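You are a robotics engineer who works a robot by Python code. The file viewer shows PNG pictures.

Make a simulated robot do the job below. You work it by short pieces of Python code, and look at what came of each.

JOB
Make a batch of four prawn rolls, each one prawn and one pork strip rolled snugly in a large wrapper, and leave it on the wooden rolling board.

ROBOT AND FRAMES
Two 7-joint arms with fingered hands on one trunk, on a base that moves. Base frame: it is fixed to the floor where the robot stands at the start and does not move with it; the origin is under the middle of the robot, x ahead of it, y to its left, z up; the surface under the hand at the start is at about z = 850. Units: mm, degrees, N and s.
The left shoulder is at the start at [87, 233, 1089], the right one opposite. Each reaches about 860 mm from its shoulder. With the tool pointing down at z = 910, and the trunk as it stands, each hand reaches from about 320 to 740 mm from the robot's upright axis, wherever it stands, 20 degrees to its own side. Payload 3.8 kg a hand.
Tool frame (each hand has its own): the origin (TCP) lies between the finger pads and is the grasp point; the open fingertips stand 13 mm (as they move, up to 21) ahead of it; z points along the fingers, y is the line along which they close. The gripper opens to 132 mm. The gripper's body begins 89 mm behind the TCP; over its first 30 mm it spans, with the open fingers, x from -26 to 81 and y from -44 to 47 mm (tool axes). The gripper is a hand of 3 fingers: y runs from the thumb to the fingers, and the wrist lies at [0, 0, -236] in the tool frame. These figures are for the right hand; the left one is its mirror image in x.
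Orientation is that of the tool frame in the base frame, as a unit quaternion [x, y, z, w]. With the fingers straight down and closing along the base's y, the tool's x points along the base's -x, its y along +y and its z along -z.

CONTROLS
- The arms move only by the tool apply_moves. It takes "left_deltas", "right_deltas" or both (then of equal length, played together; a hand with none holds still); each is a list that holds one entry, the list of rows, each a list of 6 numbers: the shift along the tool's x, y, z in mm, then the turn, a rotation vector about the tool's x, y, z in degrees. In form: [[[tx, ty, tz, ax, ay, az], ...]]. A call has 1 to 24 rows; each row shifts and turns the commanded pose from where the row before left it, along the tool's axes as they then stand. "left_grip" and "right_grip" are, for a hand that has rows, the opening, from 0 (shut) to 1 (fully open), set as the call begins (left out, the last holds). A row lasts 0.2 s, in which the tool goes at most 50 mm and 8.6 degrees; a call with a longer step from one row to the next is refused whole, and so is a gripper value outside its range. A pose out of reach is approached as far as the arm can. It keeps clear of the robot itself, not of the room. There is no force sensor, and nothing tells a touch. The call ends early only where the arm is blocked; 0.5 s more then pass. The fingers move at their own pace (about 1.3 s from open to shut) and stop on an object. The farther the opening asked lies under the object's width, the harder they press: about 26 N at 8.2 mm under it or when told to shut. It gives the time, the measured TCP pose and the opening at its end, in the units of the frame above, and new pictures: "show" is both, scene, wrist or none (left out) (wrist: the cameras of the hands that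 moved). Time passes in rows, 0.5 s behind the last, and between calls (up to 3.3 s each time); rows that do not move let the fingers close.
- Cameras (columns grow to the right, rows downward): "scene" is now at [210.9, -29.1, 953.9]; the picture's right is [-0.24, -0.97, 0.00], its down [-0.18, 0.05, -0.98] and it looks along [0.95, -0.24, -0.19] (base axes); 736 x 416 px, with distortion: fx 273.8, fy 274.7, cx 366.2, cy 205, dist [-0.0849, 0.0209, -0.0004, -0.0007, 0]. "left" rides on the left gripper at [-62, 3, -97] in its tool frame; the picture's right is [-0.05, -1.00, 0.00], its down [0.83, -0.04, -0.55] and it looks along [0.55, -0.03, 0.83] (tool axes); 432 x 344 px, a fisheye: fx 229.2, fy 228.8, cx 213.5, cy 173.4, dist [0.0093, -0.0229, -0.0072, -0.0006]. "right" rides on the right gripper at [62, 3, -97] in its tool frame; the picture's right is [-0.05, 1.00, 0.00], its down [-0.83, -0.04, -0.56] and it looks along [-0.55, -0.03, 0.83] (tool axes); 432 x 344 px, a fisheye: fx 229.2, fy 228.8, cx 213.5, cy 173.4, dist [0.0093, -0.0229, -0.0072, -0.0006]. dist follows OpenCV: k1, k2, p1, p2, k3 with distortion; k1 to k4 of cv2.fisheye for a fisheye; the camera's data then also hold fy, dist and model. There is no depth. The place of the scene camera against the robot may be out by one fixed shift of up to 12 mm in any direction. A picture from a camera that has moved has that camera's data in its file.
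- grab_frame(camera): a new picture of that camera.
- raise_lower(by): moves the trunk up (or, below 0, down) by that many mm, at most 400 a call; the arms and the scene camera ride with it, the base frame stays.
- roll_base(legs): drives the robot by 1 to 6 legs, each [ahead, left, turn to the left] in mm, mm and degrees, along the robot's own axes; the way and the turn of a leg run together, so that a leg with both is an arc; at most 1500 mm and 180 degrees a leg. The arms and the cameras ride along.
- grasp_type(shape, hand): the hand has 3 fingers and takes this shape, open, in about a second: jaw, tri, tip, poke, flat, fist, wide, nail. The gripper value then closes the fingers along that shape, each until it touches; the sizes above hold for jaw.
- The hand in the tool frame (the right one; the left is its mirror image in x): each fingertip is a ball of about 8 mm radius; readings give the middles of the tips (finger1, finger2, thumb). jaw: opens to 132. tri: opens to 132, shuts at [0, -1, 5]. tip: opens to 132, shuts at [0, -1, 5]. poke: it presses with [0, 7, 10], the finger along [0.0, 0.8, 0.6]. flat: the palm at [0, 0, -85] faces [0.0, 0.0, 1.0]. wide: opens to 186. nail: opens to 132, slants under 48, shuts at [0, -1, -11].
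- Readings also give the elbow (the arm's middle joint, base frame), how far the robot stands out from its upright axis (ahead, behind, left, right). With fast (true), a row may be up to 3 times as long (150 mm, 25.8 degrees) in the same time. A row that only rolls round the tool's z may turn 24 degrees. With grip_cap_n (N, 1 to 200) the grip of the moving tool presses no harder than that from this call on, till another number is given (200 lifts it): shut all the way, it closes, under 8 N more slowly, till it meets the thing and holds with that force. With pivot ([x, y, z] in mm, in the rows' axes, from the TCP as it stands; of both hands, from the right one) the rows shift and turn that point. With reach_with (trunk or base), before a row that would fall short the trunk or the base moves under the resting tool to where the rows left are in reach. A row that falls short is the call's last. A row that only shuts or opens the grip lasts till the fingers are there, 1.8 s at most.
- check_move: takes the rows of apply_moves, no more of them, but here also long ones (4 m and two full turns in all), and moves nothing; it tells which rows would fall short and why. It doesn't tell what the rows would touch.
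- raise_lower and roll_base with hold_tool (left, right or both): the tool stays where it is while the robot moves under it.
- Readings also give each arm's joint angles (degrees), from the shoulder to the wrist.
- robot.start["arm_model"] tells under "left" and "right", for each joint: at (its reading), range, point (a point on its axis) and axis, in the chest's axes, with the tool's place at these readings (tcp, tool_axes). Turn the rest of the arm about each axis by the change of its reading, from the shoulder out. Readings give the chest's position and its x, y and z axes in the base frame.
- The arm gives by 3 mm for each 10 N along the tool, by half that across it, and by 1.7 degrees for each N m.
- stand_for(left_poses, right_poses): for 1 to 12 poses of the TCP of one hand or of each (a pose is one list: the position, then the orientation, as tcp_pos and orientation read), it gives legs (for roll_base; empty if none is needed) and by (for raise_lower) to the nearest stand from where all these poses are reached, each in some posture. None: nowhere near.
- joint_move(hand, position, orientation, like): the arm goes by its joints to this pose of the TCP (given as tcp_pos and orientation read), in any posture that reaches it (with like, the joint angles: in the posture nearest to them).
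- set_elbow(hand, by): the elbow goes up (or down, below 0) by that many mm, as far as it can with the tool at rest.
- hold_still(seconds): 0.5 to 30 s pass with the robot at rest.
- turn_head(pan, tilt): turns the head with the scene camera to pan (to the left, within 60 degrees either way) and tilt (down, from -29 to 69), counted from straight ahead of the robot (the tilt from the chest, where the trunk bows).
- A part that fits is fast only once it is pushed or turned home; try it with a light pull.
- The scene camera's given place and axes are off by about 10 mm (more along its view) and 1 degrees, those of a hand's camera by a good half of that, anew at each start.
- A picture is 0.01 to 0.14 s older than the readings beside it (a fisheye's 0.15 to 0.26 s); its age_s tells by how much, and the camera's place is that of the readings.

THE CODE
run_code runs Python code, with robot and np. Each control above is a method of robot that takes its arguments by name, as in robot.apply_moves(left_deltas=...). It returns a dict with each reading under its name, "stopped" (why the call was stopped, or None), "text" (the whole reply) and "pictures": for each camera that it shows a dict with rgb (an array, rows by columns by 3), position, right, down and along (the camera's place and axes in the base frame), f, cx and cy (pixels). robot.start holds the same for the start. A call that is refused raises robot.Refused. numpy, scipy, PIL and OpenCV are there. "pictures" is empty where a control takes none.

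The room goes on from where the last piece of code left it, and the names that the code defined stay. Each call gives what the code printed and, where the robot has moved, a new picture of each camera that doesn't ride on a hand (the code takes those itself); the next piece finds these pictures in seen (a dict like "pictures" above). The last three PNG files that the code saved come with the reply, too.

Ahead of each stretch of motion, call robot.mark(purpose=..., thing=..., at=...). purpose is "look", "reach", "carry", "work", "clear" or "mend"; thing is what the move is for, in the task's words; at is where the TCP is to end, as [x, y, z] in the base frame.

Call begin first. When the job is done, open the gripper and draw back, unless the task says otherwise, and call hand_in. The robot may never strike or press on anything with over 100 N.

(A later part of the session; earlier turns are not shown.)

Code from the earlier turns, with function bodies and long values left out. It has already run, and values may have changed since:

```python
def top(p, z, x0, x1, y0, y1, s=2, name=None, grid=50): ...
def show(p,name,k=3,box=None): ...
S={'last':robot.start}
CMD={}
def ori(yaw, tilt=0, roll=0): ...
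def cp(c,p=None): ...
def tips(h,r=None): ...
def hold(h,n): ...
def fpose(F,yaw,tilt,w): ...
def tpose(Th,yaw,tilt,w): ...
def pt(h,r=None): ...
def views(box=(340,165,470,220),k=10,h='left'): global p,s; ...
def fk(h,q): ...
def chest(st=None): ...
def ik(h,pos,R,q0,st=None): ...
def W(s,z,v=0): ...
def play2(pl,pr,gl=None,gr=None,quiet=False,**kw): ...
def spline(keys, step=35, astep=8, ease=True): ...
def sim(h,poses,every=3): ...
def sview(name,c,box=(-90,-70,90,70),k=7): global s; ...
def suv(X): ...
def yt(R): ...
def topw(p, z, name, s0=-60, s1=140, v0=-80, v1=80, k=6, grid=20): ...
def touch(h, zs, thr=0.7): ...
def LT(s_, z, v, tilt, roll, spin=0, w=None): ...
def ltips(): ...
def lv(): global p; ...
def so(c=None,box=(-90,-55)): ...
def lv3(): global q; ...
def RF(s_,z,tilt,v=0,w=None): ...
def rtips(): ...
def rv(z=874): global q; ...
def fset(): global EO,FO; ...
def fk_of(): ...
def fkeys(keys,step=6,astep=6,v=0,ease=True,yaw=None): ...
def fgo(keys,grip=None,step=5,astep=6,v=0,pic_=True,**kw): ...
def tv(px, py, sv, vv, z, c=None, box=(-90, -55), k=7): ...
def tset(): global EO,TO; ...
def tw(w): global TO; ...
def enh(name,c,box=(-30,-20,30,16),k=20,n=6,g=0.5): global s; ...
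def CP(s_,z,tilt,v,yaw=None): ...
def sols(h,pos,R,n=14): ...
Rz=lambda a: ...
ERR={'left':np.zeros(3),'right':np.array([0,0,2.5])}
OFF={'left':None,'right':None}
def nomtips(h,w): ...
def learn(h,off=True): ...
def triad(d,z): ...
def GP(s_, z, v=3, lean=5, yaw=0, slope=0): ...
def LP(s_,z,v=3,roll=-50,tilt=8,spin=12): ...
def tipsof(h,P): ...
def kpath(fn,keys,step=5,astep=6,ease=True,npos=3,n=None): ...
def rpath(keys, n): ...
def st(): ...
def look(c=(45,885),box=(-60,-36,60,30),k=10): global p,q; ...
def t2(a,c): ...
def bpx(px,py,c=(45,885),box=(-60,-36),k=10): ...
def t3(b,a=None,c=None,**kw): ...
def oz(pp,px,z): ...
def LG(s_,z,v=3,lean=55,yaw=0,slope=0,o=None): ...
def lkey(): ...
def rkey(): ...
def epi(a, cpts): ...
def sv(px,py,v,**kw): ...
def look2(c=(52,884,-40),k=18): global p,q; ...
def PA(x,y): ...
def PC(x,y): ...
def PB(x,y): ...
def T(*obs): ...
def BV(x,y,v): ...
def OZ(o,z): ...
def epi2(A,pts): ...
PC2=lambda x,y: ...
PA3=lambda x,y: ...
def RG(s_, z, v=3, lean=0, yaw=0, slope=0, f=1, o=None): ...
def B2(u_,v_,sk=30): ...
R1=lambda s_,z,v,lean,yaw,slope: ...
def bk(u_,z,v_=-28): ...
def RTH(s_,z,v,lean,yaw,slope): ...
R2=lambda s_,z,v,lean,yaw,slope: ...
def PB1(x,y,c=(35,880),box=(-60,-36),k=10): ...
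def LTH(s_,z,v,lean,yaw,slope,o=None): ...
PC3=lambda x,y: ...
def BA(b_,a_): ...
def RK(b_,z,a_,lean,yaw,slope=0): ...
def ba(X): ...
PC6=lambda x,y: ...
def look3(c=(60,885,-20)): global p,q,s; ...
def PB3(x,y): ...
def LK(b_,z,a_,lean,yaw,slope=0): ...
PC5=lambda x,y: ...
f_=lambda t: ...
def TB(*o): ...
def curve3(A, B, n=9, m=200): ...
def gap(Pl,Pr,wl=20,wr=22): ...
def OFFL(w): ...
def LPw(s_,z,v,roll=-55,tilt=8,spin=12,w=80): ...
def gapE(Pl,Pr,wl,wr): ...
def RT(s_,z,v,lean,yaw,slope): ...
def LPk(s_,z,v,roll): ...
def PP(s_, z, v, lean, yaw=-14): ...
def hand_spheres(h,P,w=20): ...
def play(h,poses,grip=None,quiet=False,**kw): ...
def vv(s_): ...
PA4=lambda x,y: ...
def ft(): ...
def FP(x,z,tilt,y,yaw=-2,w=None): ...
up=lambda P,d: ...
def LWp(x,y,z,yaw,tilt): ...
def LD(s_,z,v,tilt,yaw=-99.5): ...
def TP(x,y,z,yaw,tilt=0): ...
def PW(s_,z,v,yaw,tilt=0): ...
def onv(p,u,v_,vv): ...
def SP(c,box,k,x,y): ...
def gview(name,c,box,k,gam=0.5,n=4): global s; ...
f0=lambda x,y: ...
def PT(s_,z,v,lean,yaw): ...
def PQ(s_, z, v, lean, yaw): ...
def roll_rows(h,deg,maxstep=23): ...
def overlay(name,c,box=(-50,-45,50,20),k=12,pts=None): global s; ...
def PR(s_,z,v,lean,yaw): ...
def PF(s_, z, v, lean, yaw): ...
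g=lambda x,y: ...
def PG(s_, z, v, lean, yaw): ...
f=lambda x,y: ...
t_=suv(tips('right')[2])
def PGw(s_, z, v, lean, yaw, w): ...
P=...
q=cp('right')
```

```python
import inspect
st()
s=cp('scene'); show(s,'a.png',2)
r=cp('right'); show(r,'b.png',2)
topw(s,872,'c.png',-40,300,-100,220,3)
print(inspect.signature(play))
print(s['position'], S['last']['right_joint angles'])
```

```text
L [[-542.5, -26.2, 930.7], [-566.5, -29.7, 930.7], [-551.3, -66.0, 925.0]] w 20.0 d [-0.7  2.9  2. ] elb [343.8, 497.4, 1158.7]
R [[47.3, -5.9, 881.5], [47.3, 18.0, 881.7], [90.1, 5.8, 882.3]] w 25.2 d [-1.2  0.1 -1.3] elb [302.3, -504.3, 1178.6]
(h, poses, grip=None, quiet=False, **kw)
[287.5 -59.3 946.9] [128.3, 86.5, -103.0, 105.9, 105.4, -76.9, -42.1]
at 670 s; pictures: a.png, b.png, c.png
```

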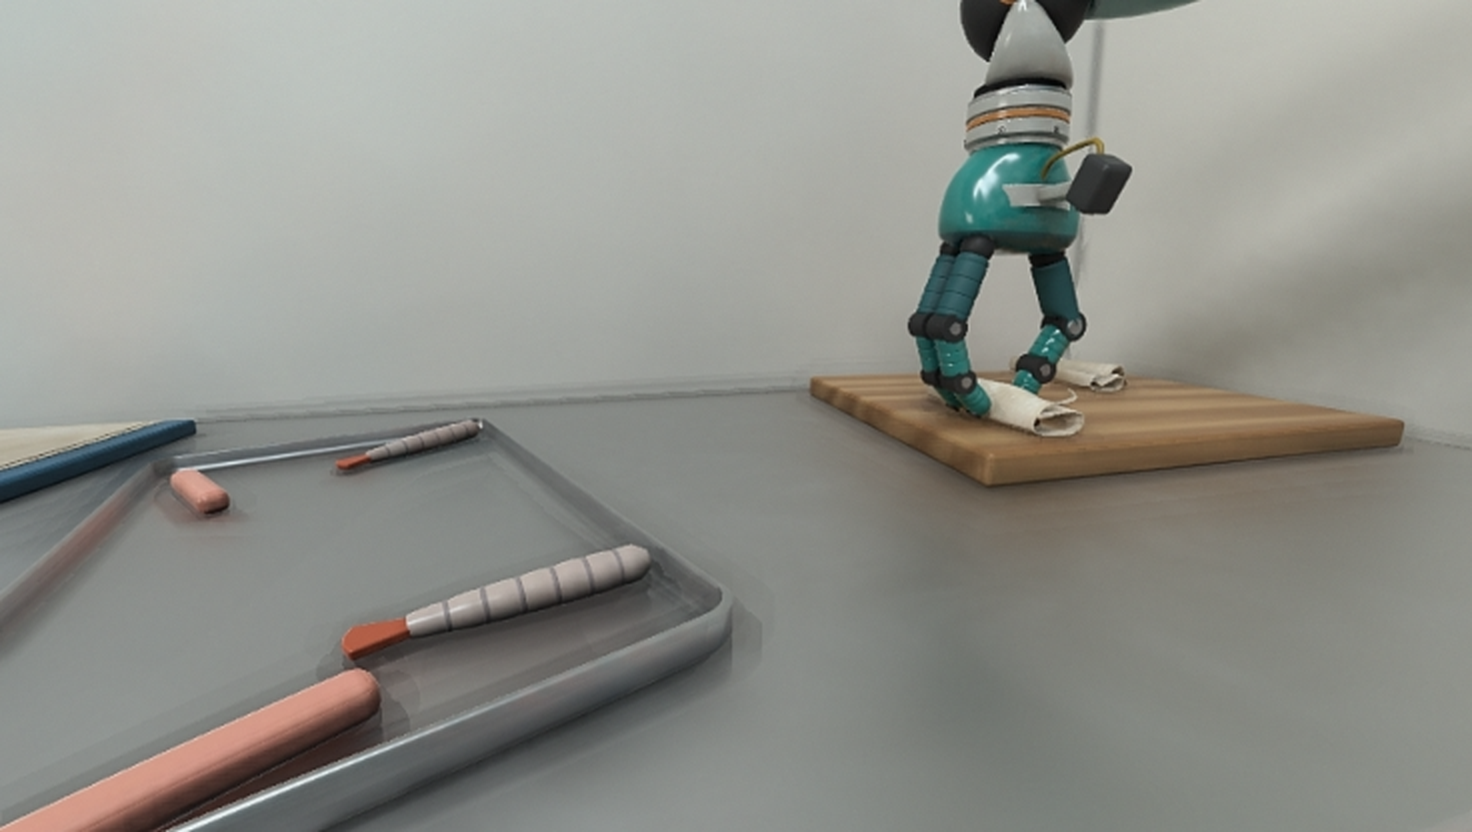

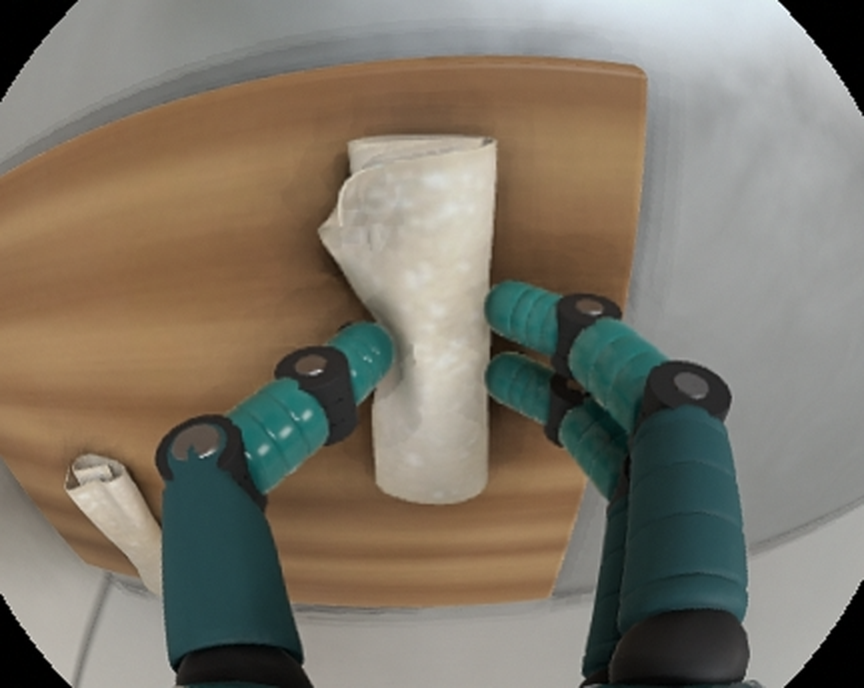

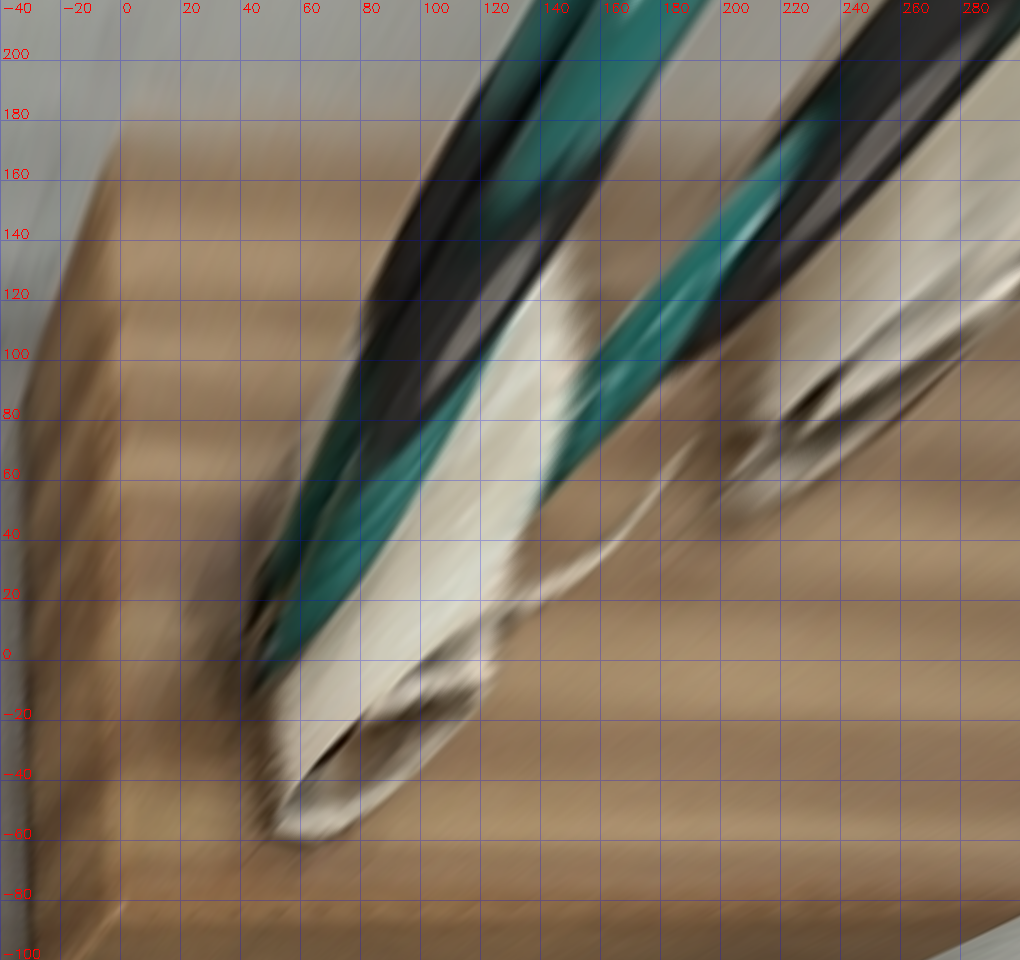

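```python
Tt,Rr=CMD['right']; c=suv(Tt-ERR['right']+Rr.apply([0,-0.5,4.5])); print(c)
keys=[(c[0],c[2],c[1],0,0),(c[0]+8,c[2]+2,c[1]+10,0,0),(120,c[2]+2.5,68,0,0),(160,c[2]+1.5,120,0,0),(168,c[2]-0.5,128,0,0)]
P=kpath(PP,keys,step=11)
sim('right',P,5)
robot.mark(purpose='carry',thing='second prawn roll',at=[float(x) for x in P[-1][0]])
play('right',P+[P[-1]]); st()
r=cp('right'); show(r,'b.png',2)
sview('a.png',W(190,880,128),(-60,-45,60,25),10)
```

```text
[ 68.1   5.7 880.7]
0 [ 553. -348.  886.] [ 128.   86. -103.  105.  105.  -77.  -43.] 0.0 [ 304. -502. 1181.]
5 [ 587. -388.  887.] [ 126.   84. -103.   93.  107.  -78.  -53.] 0.0 [ 314. -497. 1176.]
10 [ 623. -427.  887.] [ 124.   80. -103.   79.  109.  -79.  -63.] 0.0 [ 333. -487. 1169.]
15 [ 653. -462.  884.] [ 121.   75. -102.   64.  111.  -81.  -74.] 0.0 [ 357. -471. 1157.]
t=673.2 stopped=None
 right: [ 652.5 -461.8  886.2] cmd-meas [ 0.9 -0.7 -1.7] dR 0.4 w=24.3 J=[120.9, 75.6, -101.5, 64.1, 111.1, -81.5, -73.3] elb=[358.3, -472.7, 1157.7]
L [[-542.5, -26.2, 930.7], [-566.5, -29.7, 930.7], [-551.3, -66.0, 925.0]] w 20.0 d [-0.7  2.9  2. ] elb [343.3, 495.8, 1158.9]
R [[146.7, 114.2, 881.4], [146.7, 138.1, 881.6], [188.2, 125.5, 882.4]] w 24.3 d [ 0.9 -0.7 -1.7] elb [358.3, -472.7, 1157.7]
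at 673 s; pictures: scene, b.png, a.png
```

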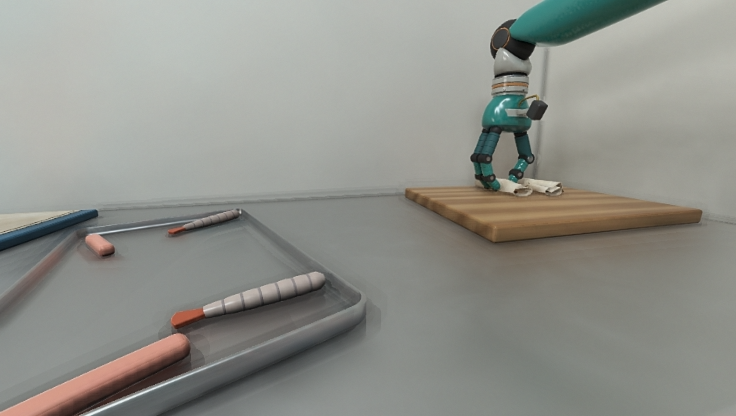

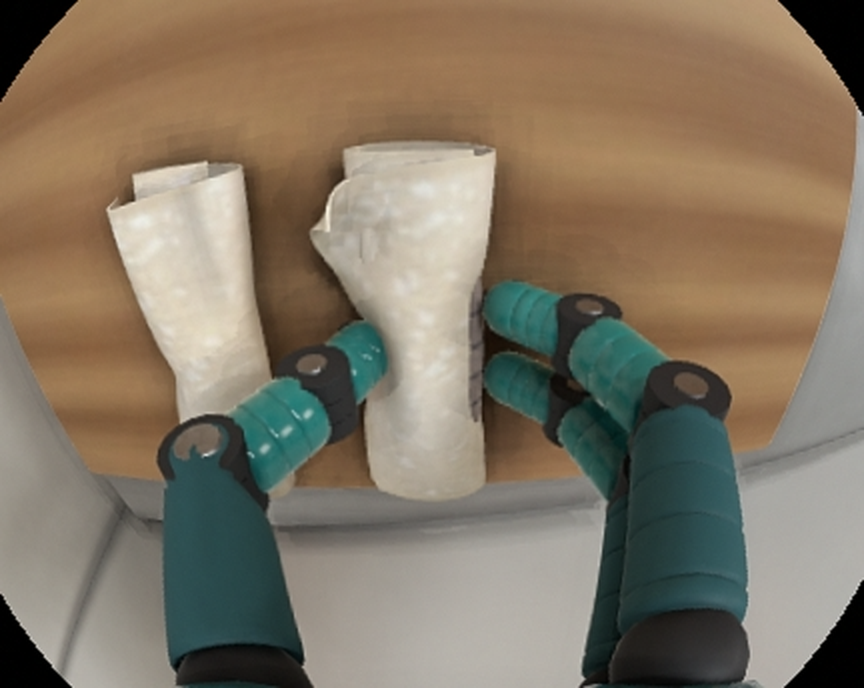

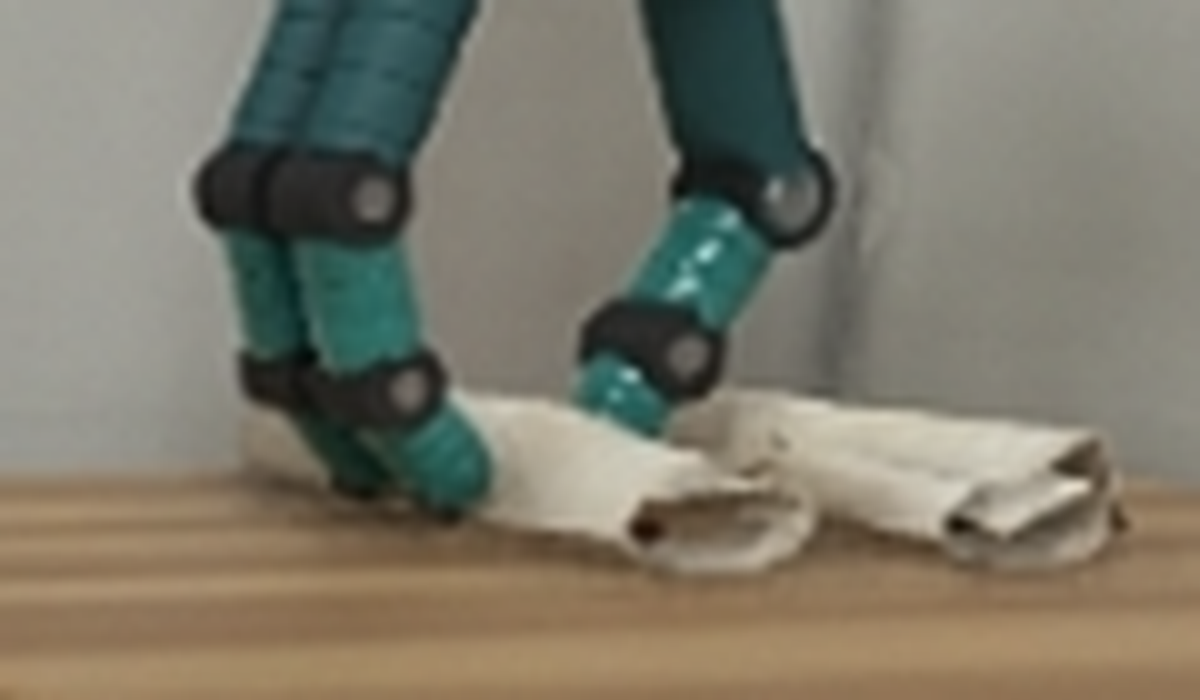

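```python
ims=[cp('right') for _ in range(4)]; r=ims[-1]; r['rgb']=np.mean([i['rgb'].astype(float) for i in ims],0).astype(np.uint8)
show(r,'b.png',5,(140,60,290,260))
topw(r,882,'c.png',120,270,50,210,6,10)
```

```text
at 673 s; pictures: b.png, c.png
```

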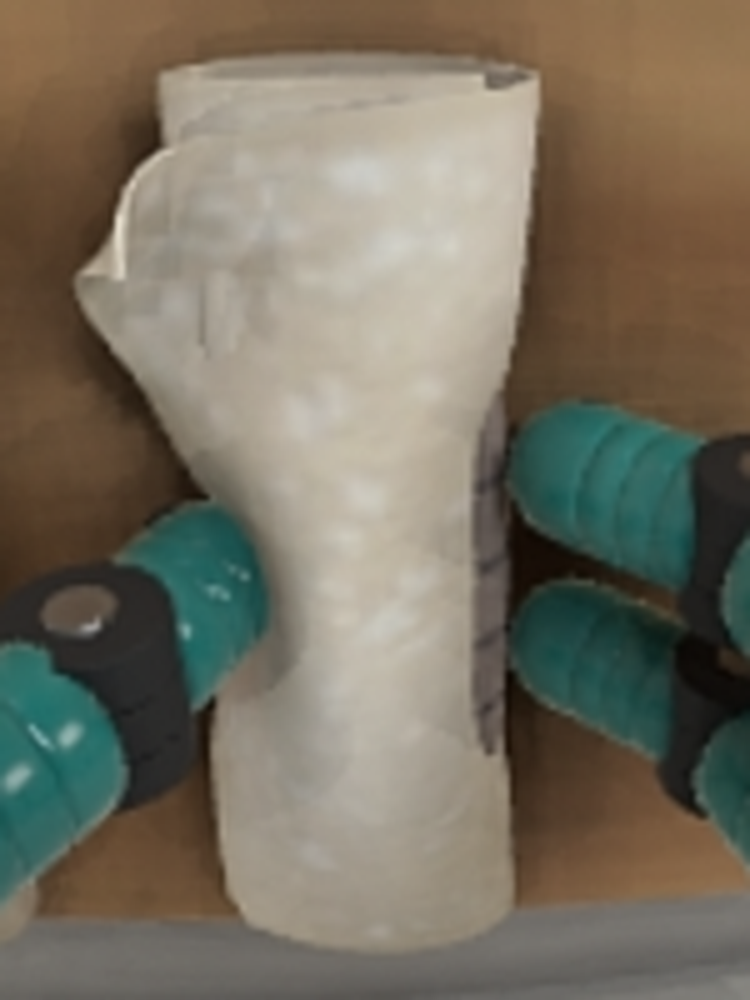

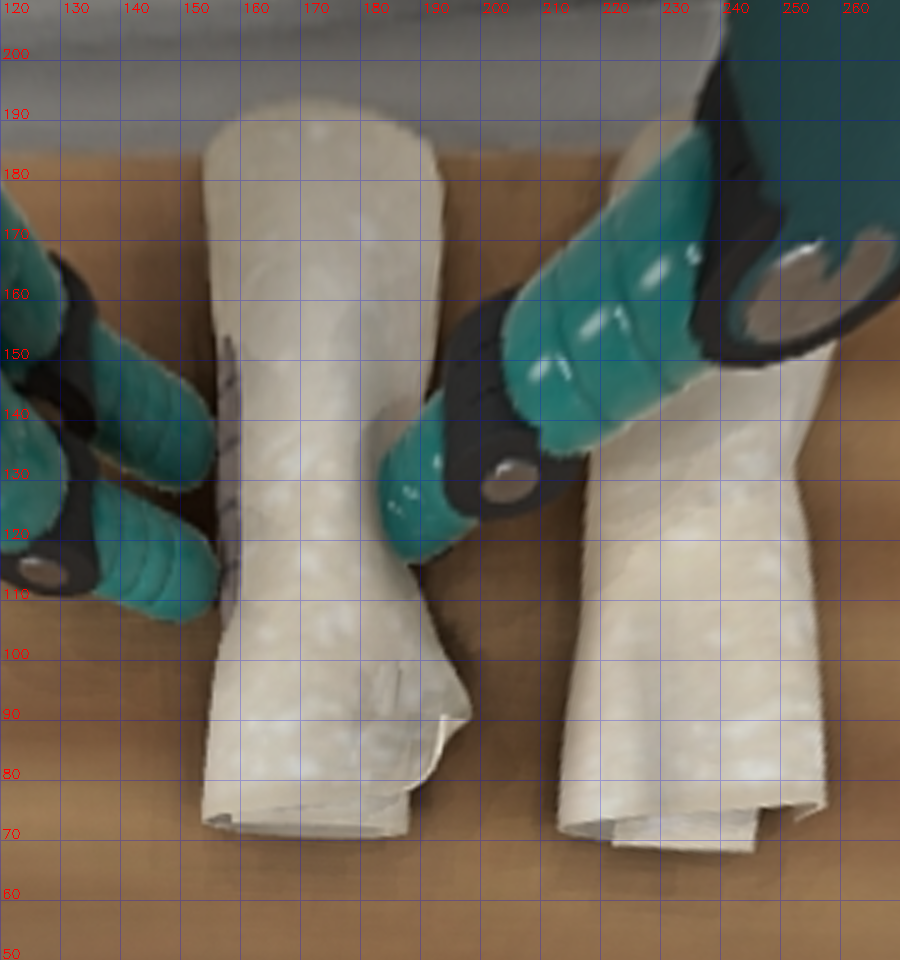

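```python
P=[PP(168,879.3,128,0,0)]*3
robot.mark(purpose='clear',thing='second prawn roll',at=[float(x) for x in P[-1][0]])
play('right',P,40/132,grip_cap_n=200); st()
ims=[cp('right') for _ in range(3)]; r=ims[-1]; r['rgb']=np.mean([i['rgb'].astype(float) for i in ims],0).astype(np.uint8)
show(r,'b.png',5,(140,60,290,260))
sview('a.png',W(190,880,128),(-60,-45,60,25),10)
```

```text
t=674.9 stopped=None
 right: [ 654.9 -461.1  884.7] cmd-meas [-1.5 -1.4 -1.1] dR 0.3 w=40.6 J=[120.7, 75.4, -101.6, 63.9, 111.0, -81.3, -73.3] elb=[355.8, -471.6, 1157.9]
L [[-542.4, -26.2, 930.8], [-566.4, -29.7, 930.8], [-551.2, -66.0, 925.1]] w 20.0 d [-0.7  3.   1.9] elb [343.3, 495.8, 1158.9]
R [[138.1, 115.7, 880.2], [138.8, 140.2, 879.8], [196.7, 128.4, 879.9]] w 40.6 d [-1.5 -1.4 -1.1] elb [355.8, -471.6, 1157.9]
at 675 s; pictures: scene, b.png, a.png
```

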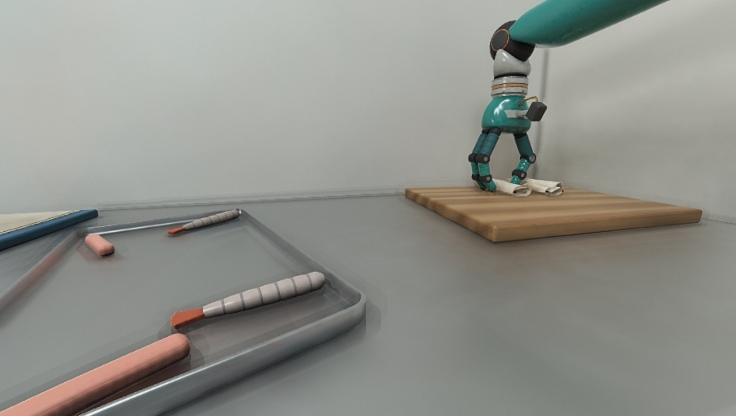

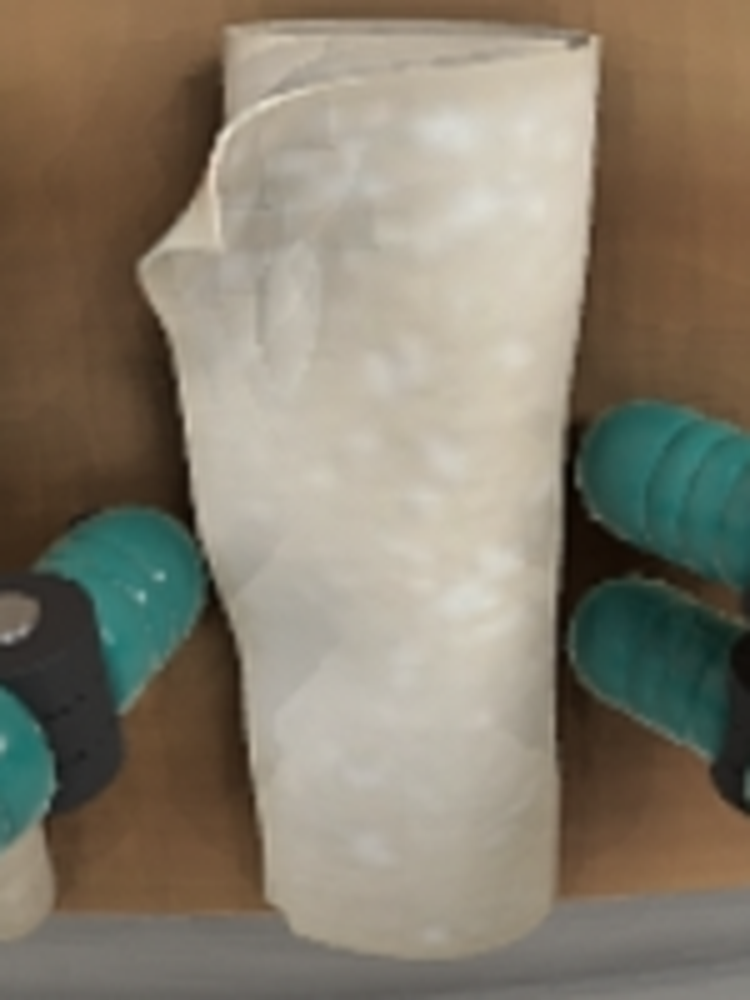

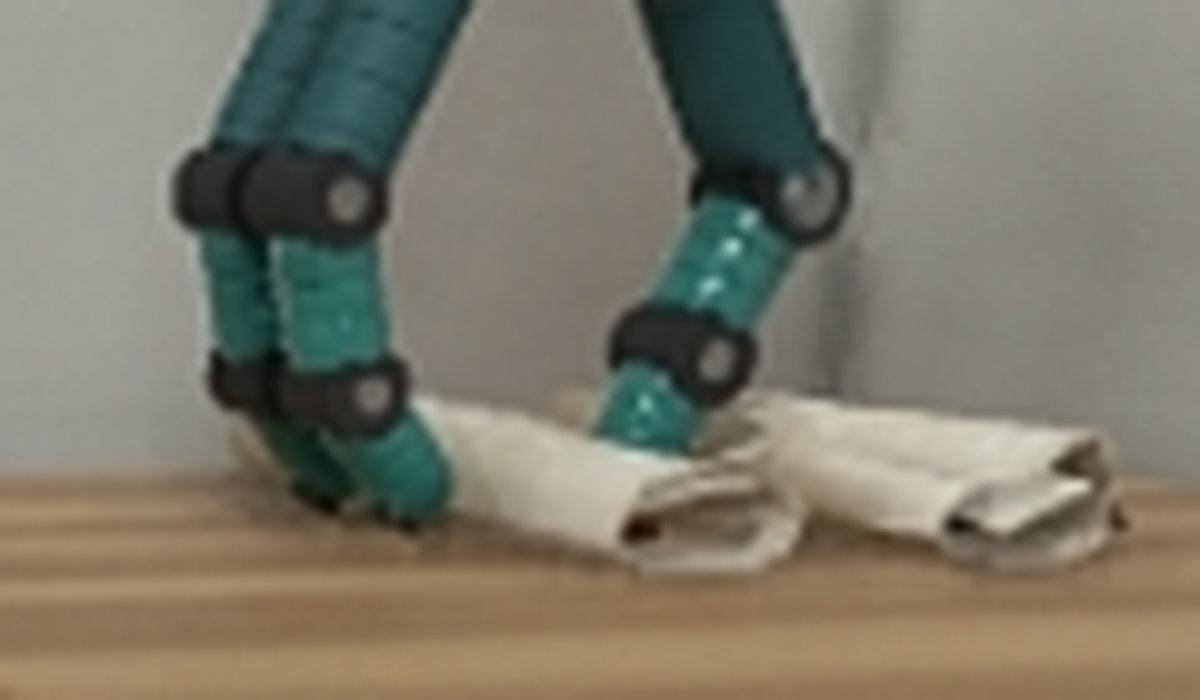

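```python
P=kpath(PP,[(168,879.3,128,0,0),(169,888,128,0,0),(170,905,126,0,0),(172,945,118,0,0)],step=14)
robot.mark(purpose='clear',thing='second prawn roll',at=[float(x) for x in P[-1][0]])
play('right',P+[P[-1]],47/132); st()
r=cp('right'); topw(r,882,'c.png',120,280,50,210,5,10)
sview('a.png',W(190,880,128),(-60,-45,60,25),10)
l=cp('left'); top(l,862,600,790,190,370,5,'b.png',10)
```

```text
t=676.4 stopped=None
 right: [ 644.1 -465.   947.7] cmd-meas [-1.2  0.2  1.6] dR 0.3 w=46.9 J=[126.9, 77.5, -100.9, 63.8, 110.8, -88.6, -73.6] elb=[345.0, -473.4, 1182.8]
L [[-542.4, -26.2, 930.7], [-566.4, -29.7, 930.7], [-551.2, -66.0, 925.0]] w 20.0 d [-0.7  3.   2. ] elb [342.0, 495.6, 1160.3]
R [[141.3, 105.2, 943.2], [140.8, 130.3, 943.0], [204.9, 117.6, 943.8]] w 46.9 d [-1.2  0.2  1.6] elb [345.0, -473.4, 1182.8]
at 676 s; pictures: scene, c.png, a.png, b.png
```

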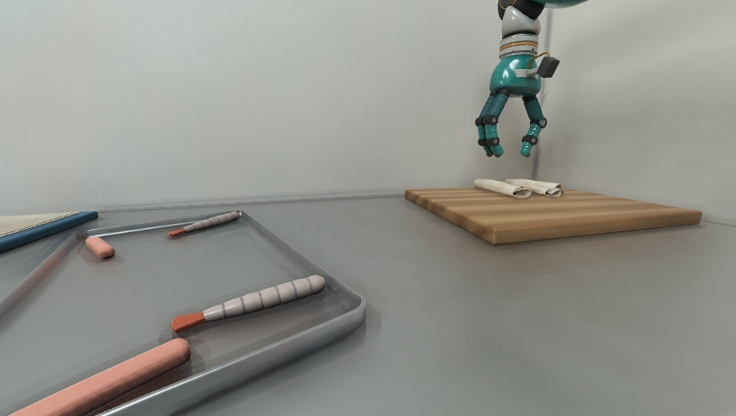

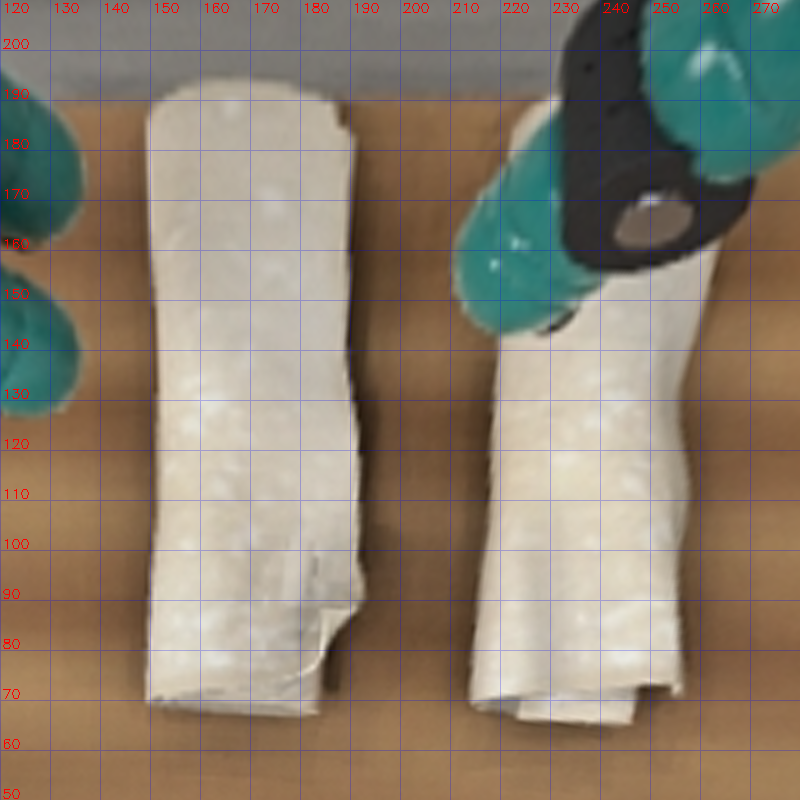

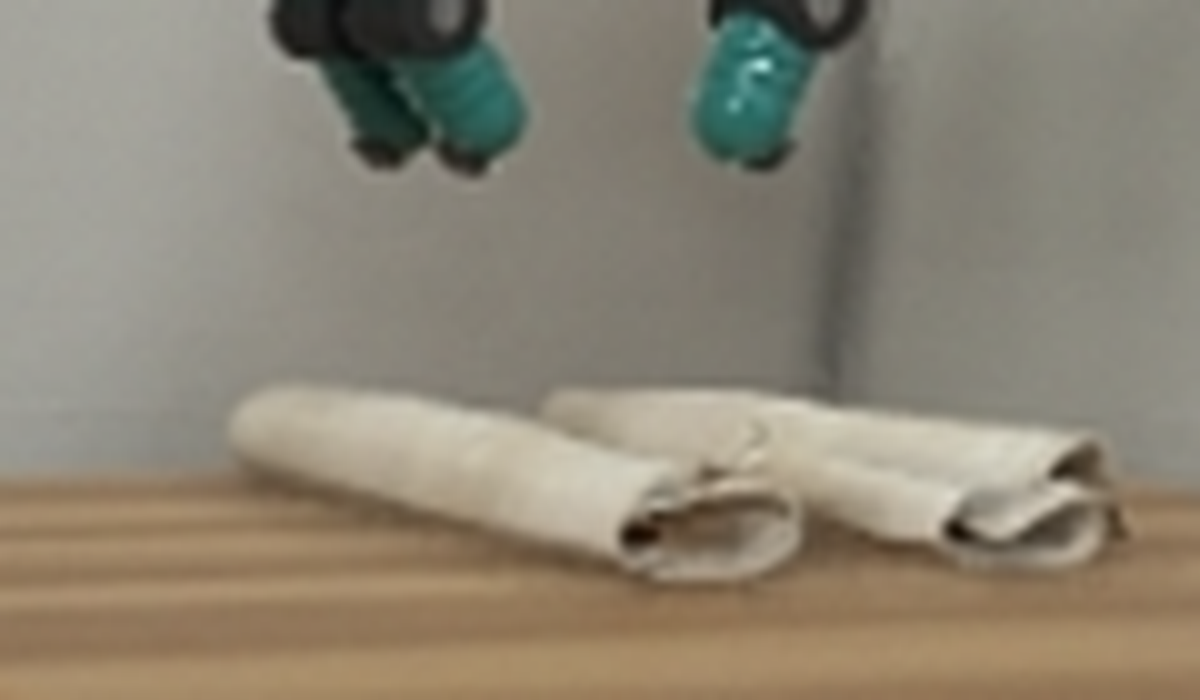

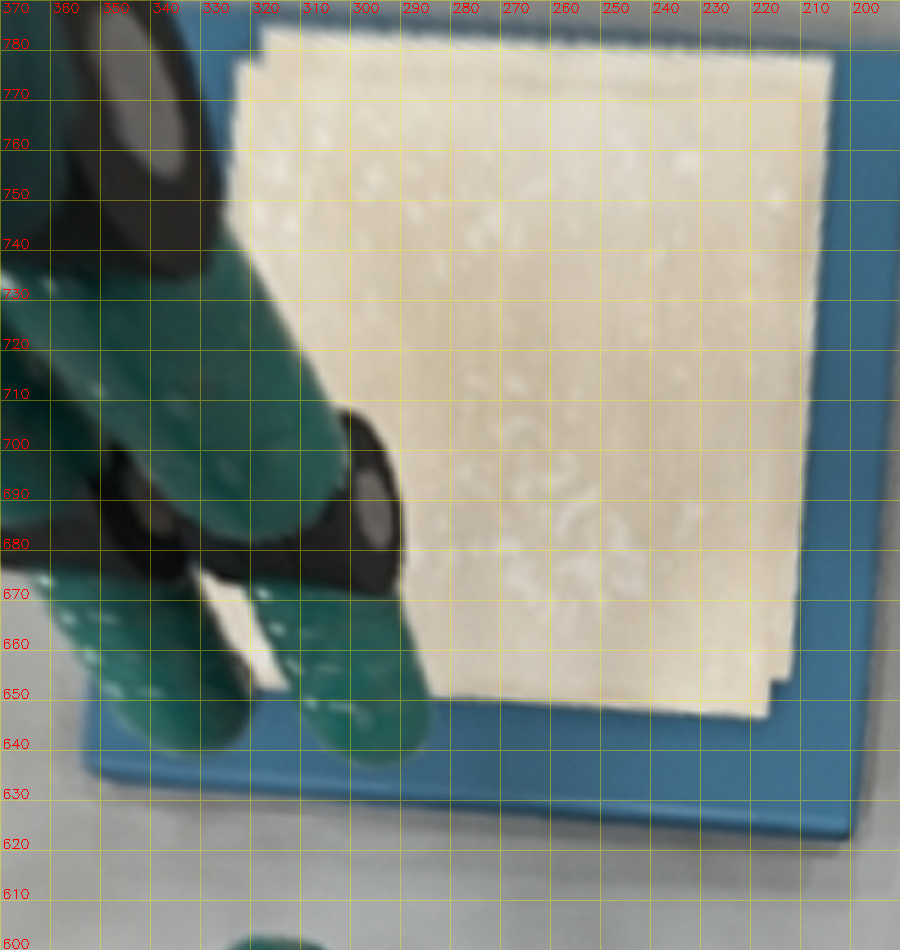

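```python
Tl=np.array(tips('left')); F=(Tl[0]+Tl[1])/2; print(F)
learn('left')
fn=lambda x,y,z,t,yw: FP(x,z,t,y,yw)
P=kpath(fn,[(F[0],F[1],F[2],12,-4.5),(643,274,903,9.5,-3.8),(651,273,878,8,-3.5)],step=14)
robot.mark(purpose='reach',thing='third wrapper',at=[float(x) for x in P[-1][0]])
play('left',P+[P[-1]]); ft()
l=cp('left'); top(l,861,600,700,200,340,7,'b.png',10)
```

```text
[620.5 275.7 930.7]
t=678.0 stopped=None
 left: [630.8 275.7 880.8] cmd-meas [-0.1  1.2  2.9] dR 0.4 w=20.0 J=[107.4, 85.5, -77.6, 105.2, 93.5, -78.8, 45.1] elb=[377.6, 478.8, 1137.0]
F [650.4 274.7 877.3] dz -0.1 thumb [612.  277.2 874. ] w 20.0 d [-0.1  1.2  2.9]
at 678 s; pictures: scene, b.png
```

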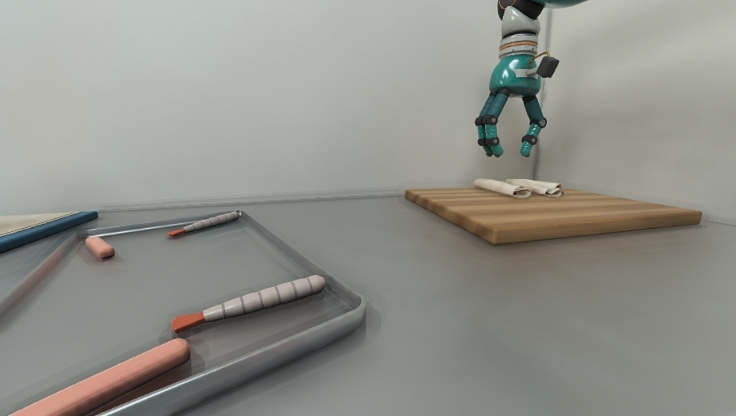

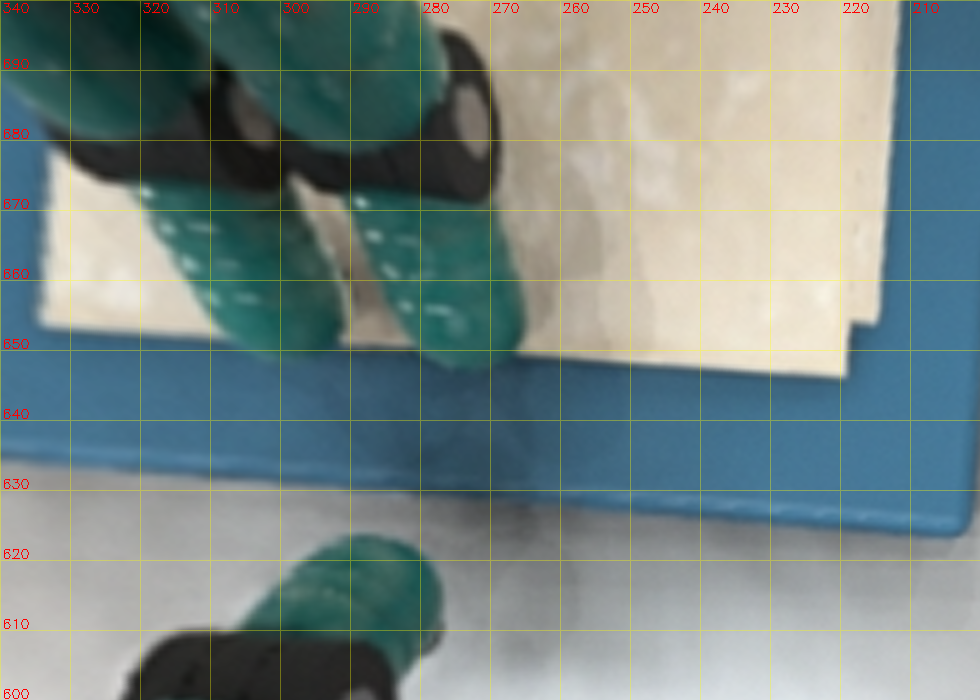

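```python
learn('left')
fn=lambda x,y,z,t,yw: FP(x,z,t,y,yw)
P=[fn(651.5,276,873,8,-3.5),fn(651.7,276,870,8,-3.5),fn(651.7,276,869.5,8,-3.5)]+kpath(fn,[(651.7,276,869.5,8,-3.5),(629,277.3,869.5,8,-3.5)],step=5)
robot.mark(purpose='work',thing='third wrapper',at=[float(x) for x in P[-1][0]])
play('left',P+[P[-1]]); ft()
l=cp('left'); top(l,861,600,700,200,340,7,'b.png',10)
```

```text
t=680.2 stopped=None
 left: [608.  279.5 874.5] cmd-meas [ 1.2 -0.1  1.5] dR 0.4 w=21.1 J=[105.7, 88.9, -77.2, 111.0, 92.6, -77.4, 47.5] elb=[359.9, 492.0, 1139.5]
F [628.  278.6 871.5] dz 0.5 thumb [589.2 281.  867.7] w 21.1 d [ 1.2 -0.1  1.5]
at 680 s; pictures: scene, b.png
```

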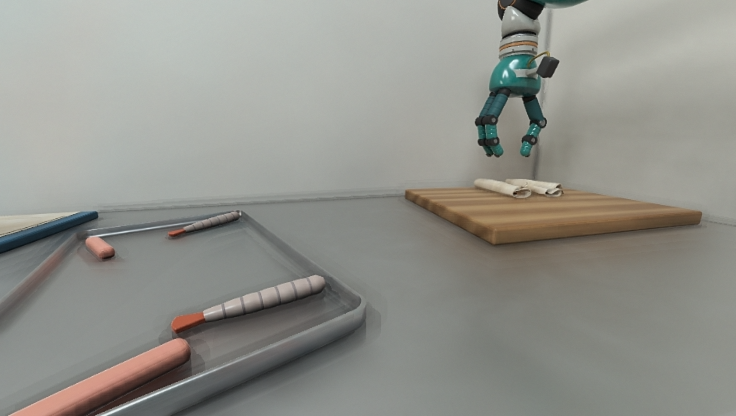

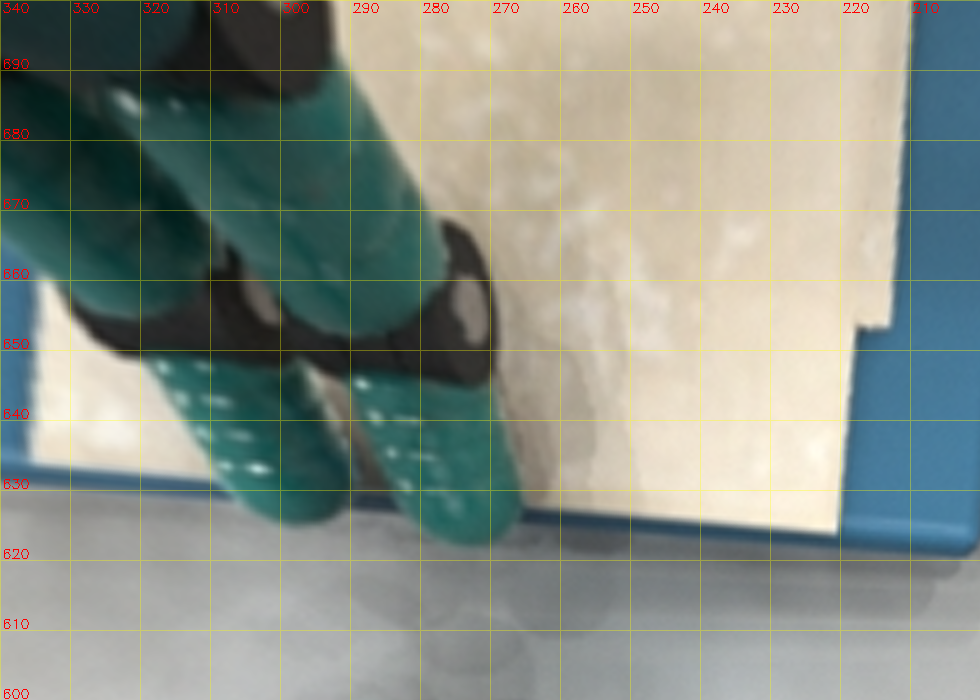

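```python
P=kpath(fn,[(629,277.3,869.5,8,-3.5),(630,277.3,876,10,-3.5),(641,277,879,16,-3.5),(649,277,875,20,-3.5),(649.5,277,868.6,20.5,-3.5)],step=7)
P+= [P[-1]]+kpath(fn,[(649.5,277,868.6,20.5,-3.5),(637.5,277.7,868.6,20.5,-3.5)],step=4)
robot.mark(purpose='work',thing='third wrapper',at=[float(x) for x in P[-1][0]])
play('left',P+[P[-1]]); ft()
l=cp('left'); top(l,861,590,690,200,340,7,'b.png',10); show(l,'c.png',2)
```

```text
t=683.1 stopped=None
 left: [618.2 279.9 870.9] cmd-meas [-0.8 -0.1 -0.1] dR 0.4 w=19.6 J=[105.7, 94.2, -80.1, 120.1, 80.7, -66.4, 55.2] elb=[335.5, 504.1, 1143.7]
F [637.7 278.5 872.4] dz -0.1 thumb [603.4 280.7 861. ] w 19.6 d [-0.8 -0.1 -0.1]
at 683 s; pictures: scene, b.png, c.png
```

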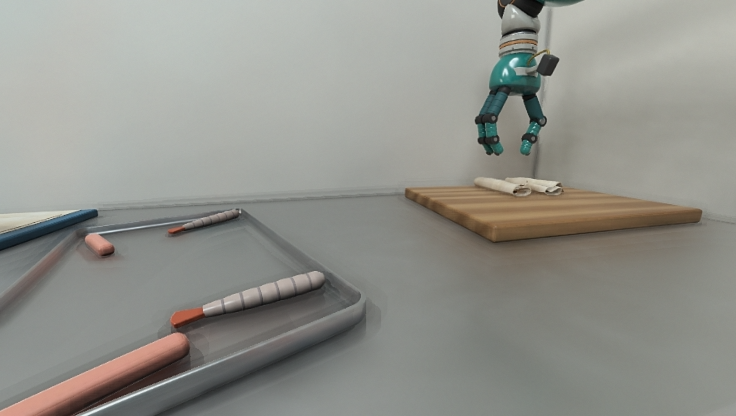

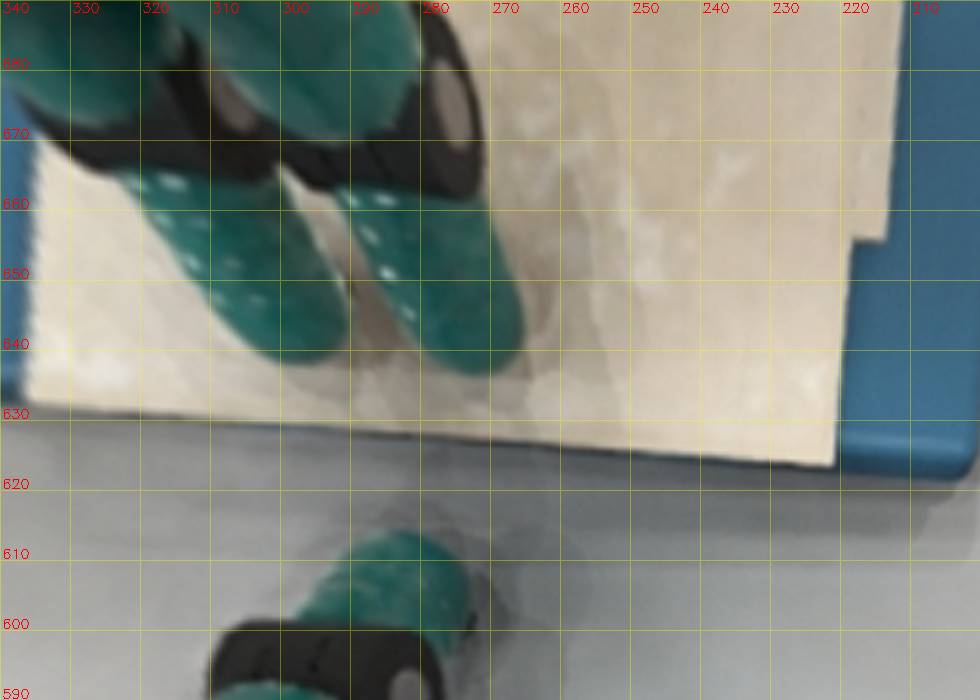

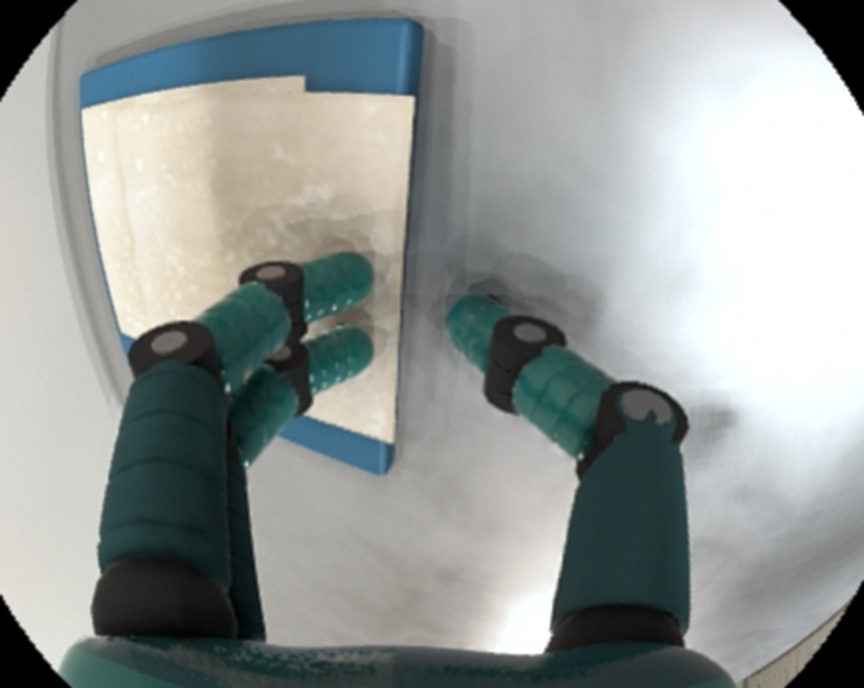

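```python
P=kpath(fn,[(637.5,277.7,868.6,20.5,-3.5),(639,277.7,876,17,-3.5),(645,277.3,877,12,-3.5),(648,277,874,10,-3.5),(648,277,869.3,10,-3.5)],step=6)
P+= [P[-1]]+kpath(fn,[(648,277,869.3,10,-3.5),(638.5,277.7,869.3,10,-3.5)],step=4)
robot.mark(purpose='mend',thing='third wrapper',at=[float(x) for x in P[-1][0]])
play('left',P+[P[-1]]); ft()
l=cp('left'); top(l,861,590,690,200,340,7,'b.png',10); show(l,'c.png',2)
```

```text
t=685.6 stopped=None
 left: [617.6 278.9 873.1] cmd-meas [1.  0.9 2. ] dR 0.3 w=21.9 J=[107.6, 88.9, -79.2, 110.6, 91.7, -75.5, 47.6] elb=[363.6, 489.4, 1138.3]
F [637.1 277.8 871.6] dz 0.9 thumb [598.3 280.8 866.3] w 21.9 d [1.  0.9 2. ]
at 686 s; pictures: scene, b.png, c.png
```

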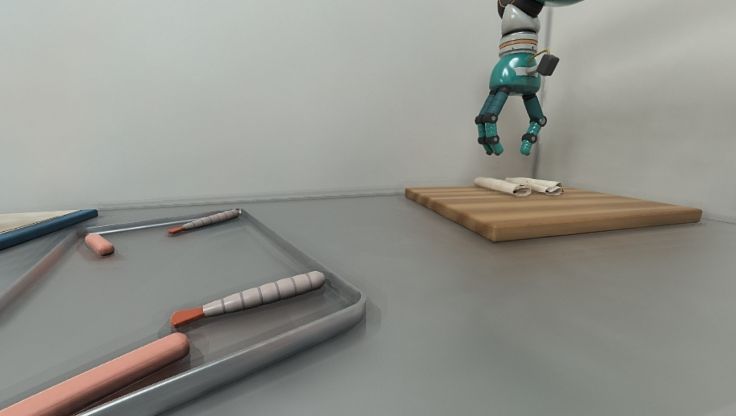

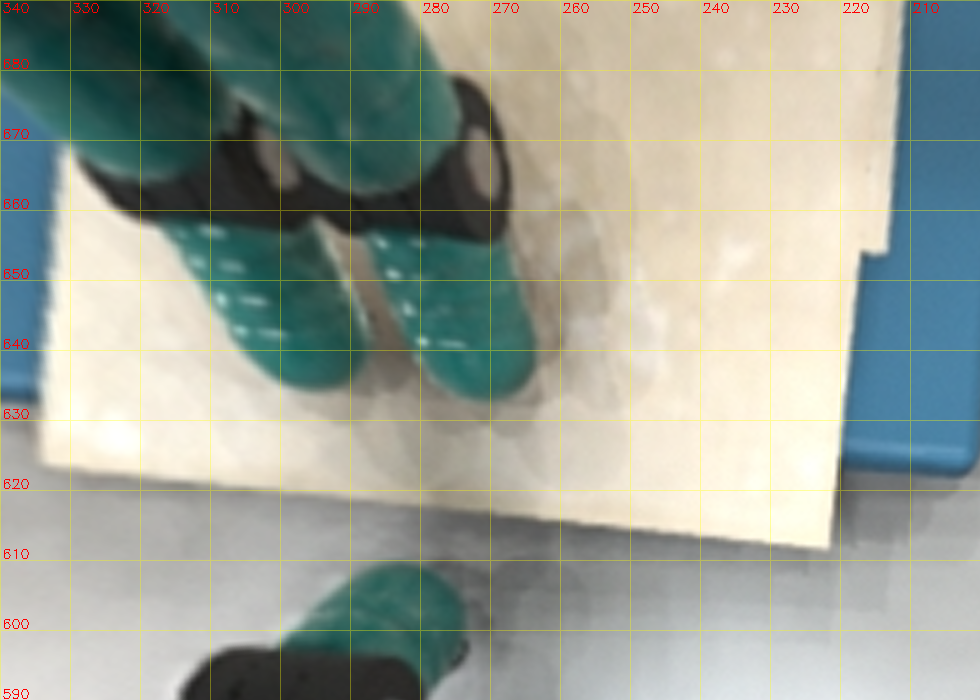

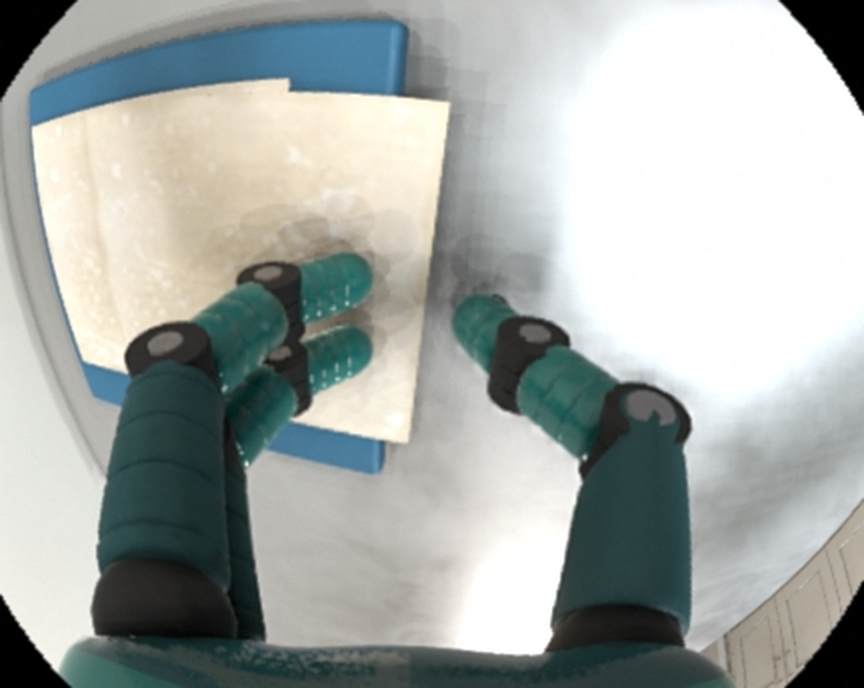

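```python
ERR['left']=np.array([0.3,0.6,2.3])
P=[FP(638.3,873,12.5,277.7,-4,w=17),FP(638,873.5,17,277.7,-5,w=17),FP(638,871.5,20,277.7,-6,w=17),FP(638,870.7,20.5,277.7,-6,w=17)]
robot.mark(purpose='reach',thing='third wrapper',at=[float(x) for x in P[-1][0]])
play('left',P+[P[-1]],17/132); ft()
l=cp('left'); top(l,861,590,690,200,340,7,'b.png',10); show(l,'c.png',2)
```

```text
t=686.7 stopped=None
 left: [619.2 279.9 869.8] cmd-meas [1.7 0.2 2. ] dR 0.3 w=17.6 J=[104.3, 94.3, -78.7, 119.3, 81.6, -65.8, 51.7] elb=[336.8, 505.9, 1141.9]
F [636.2 277.7 870.9] dz 1.7 thumb [605.1 281.6 860. ] w 17.6 d [1.7 0.2 2. ]
at 687 s; pictures: scene, b.png, c.png
```

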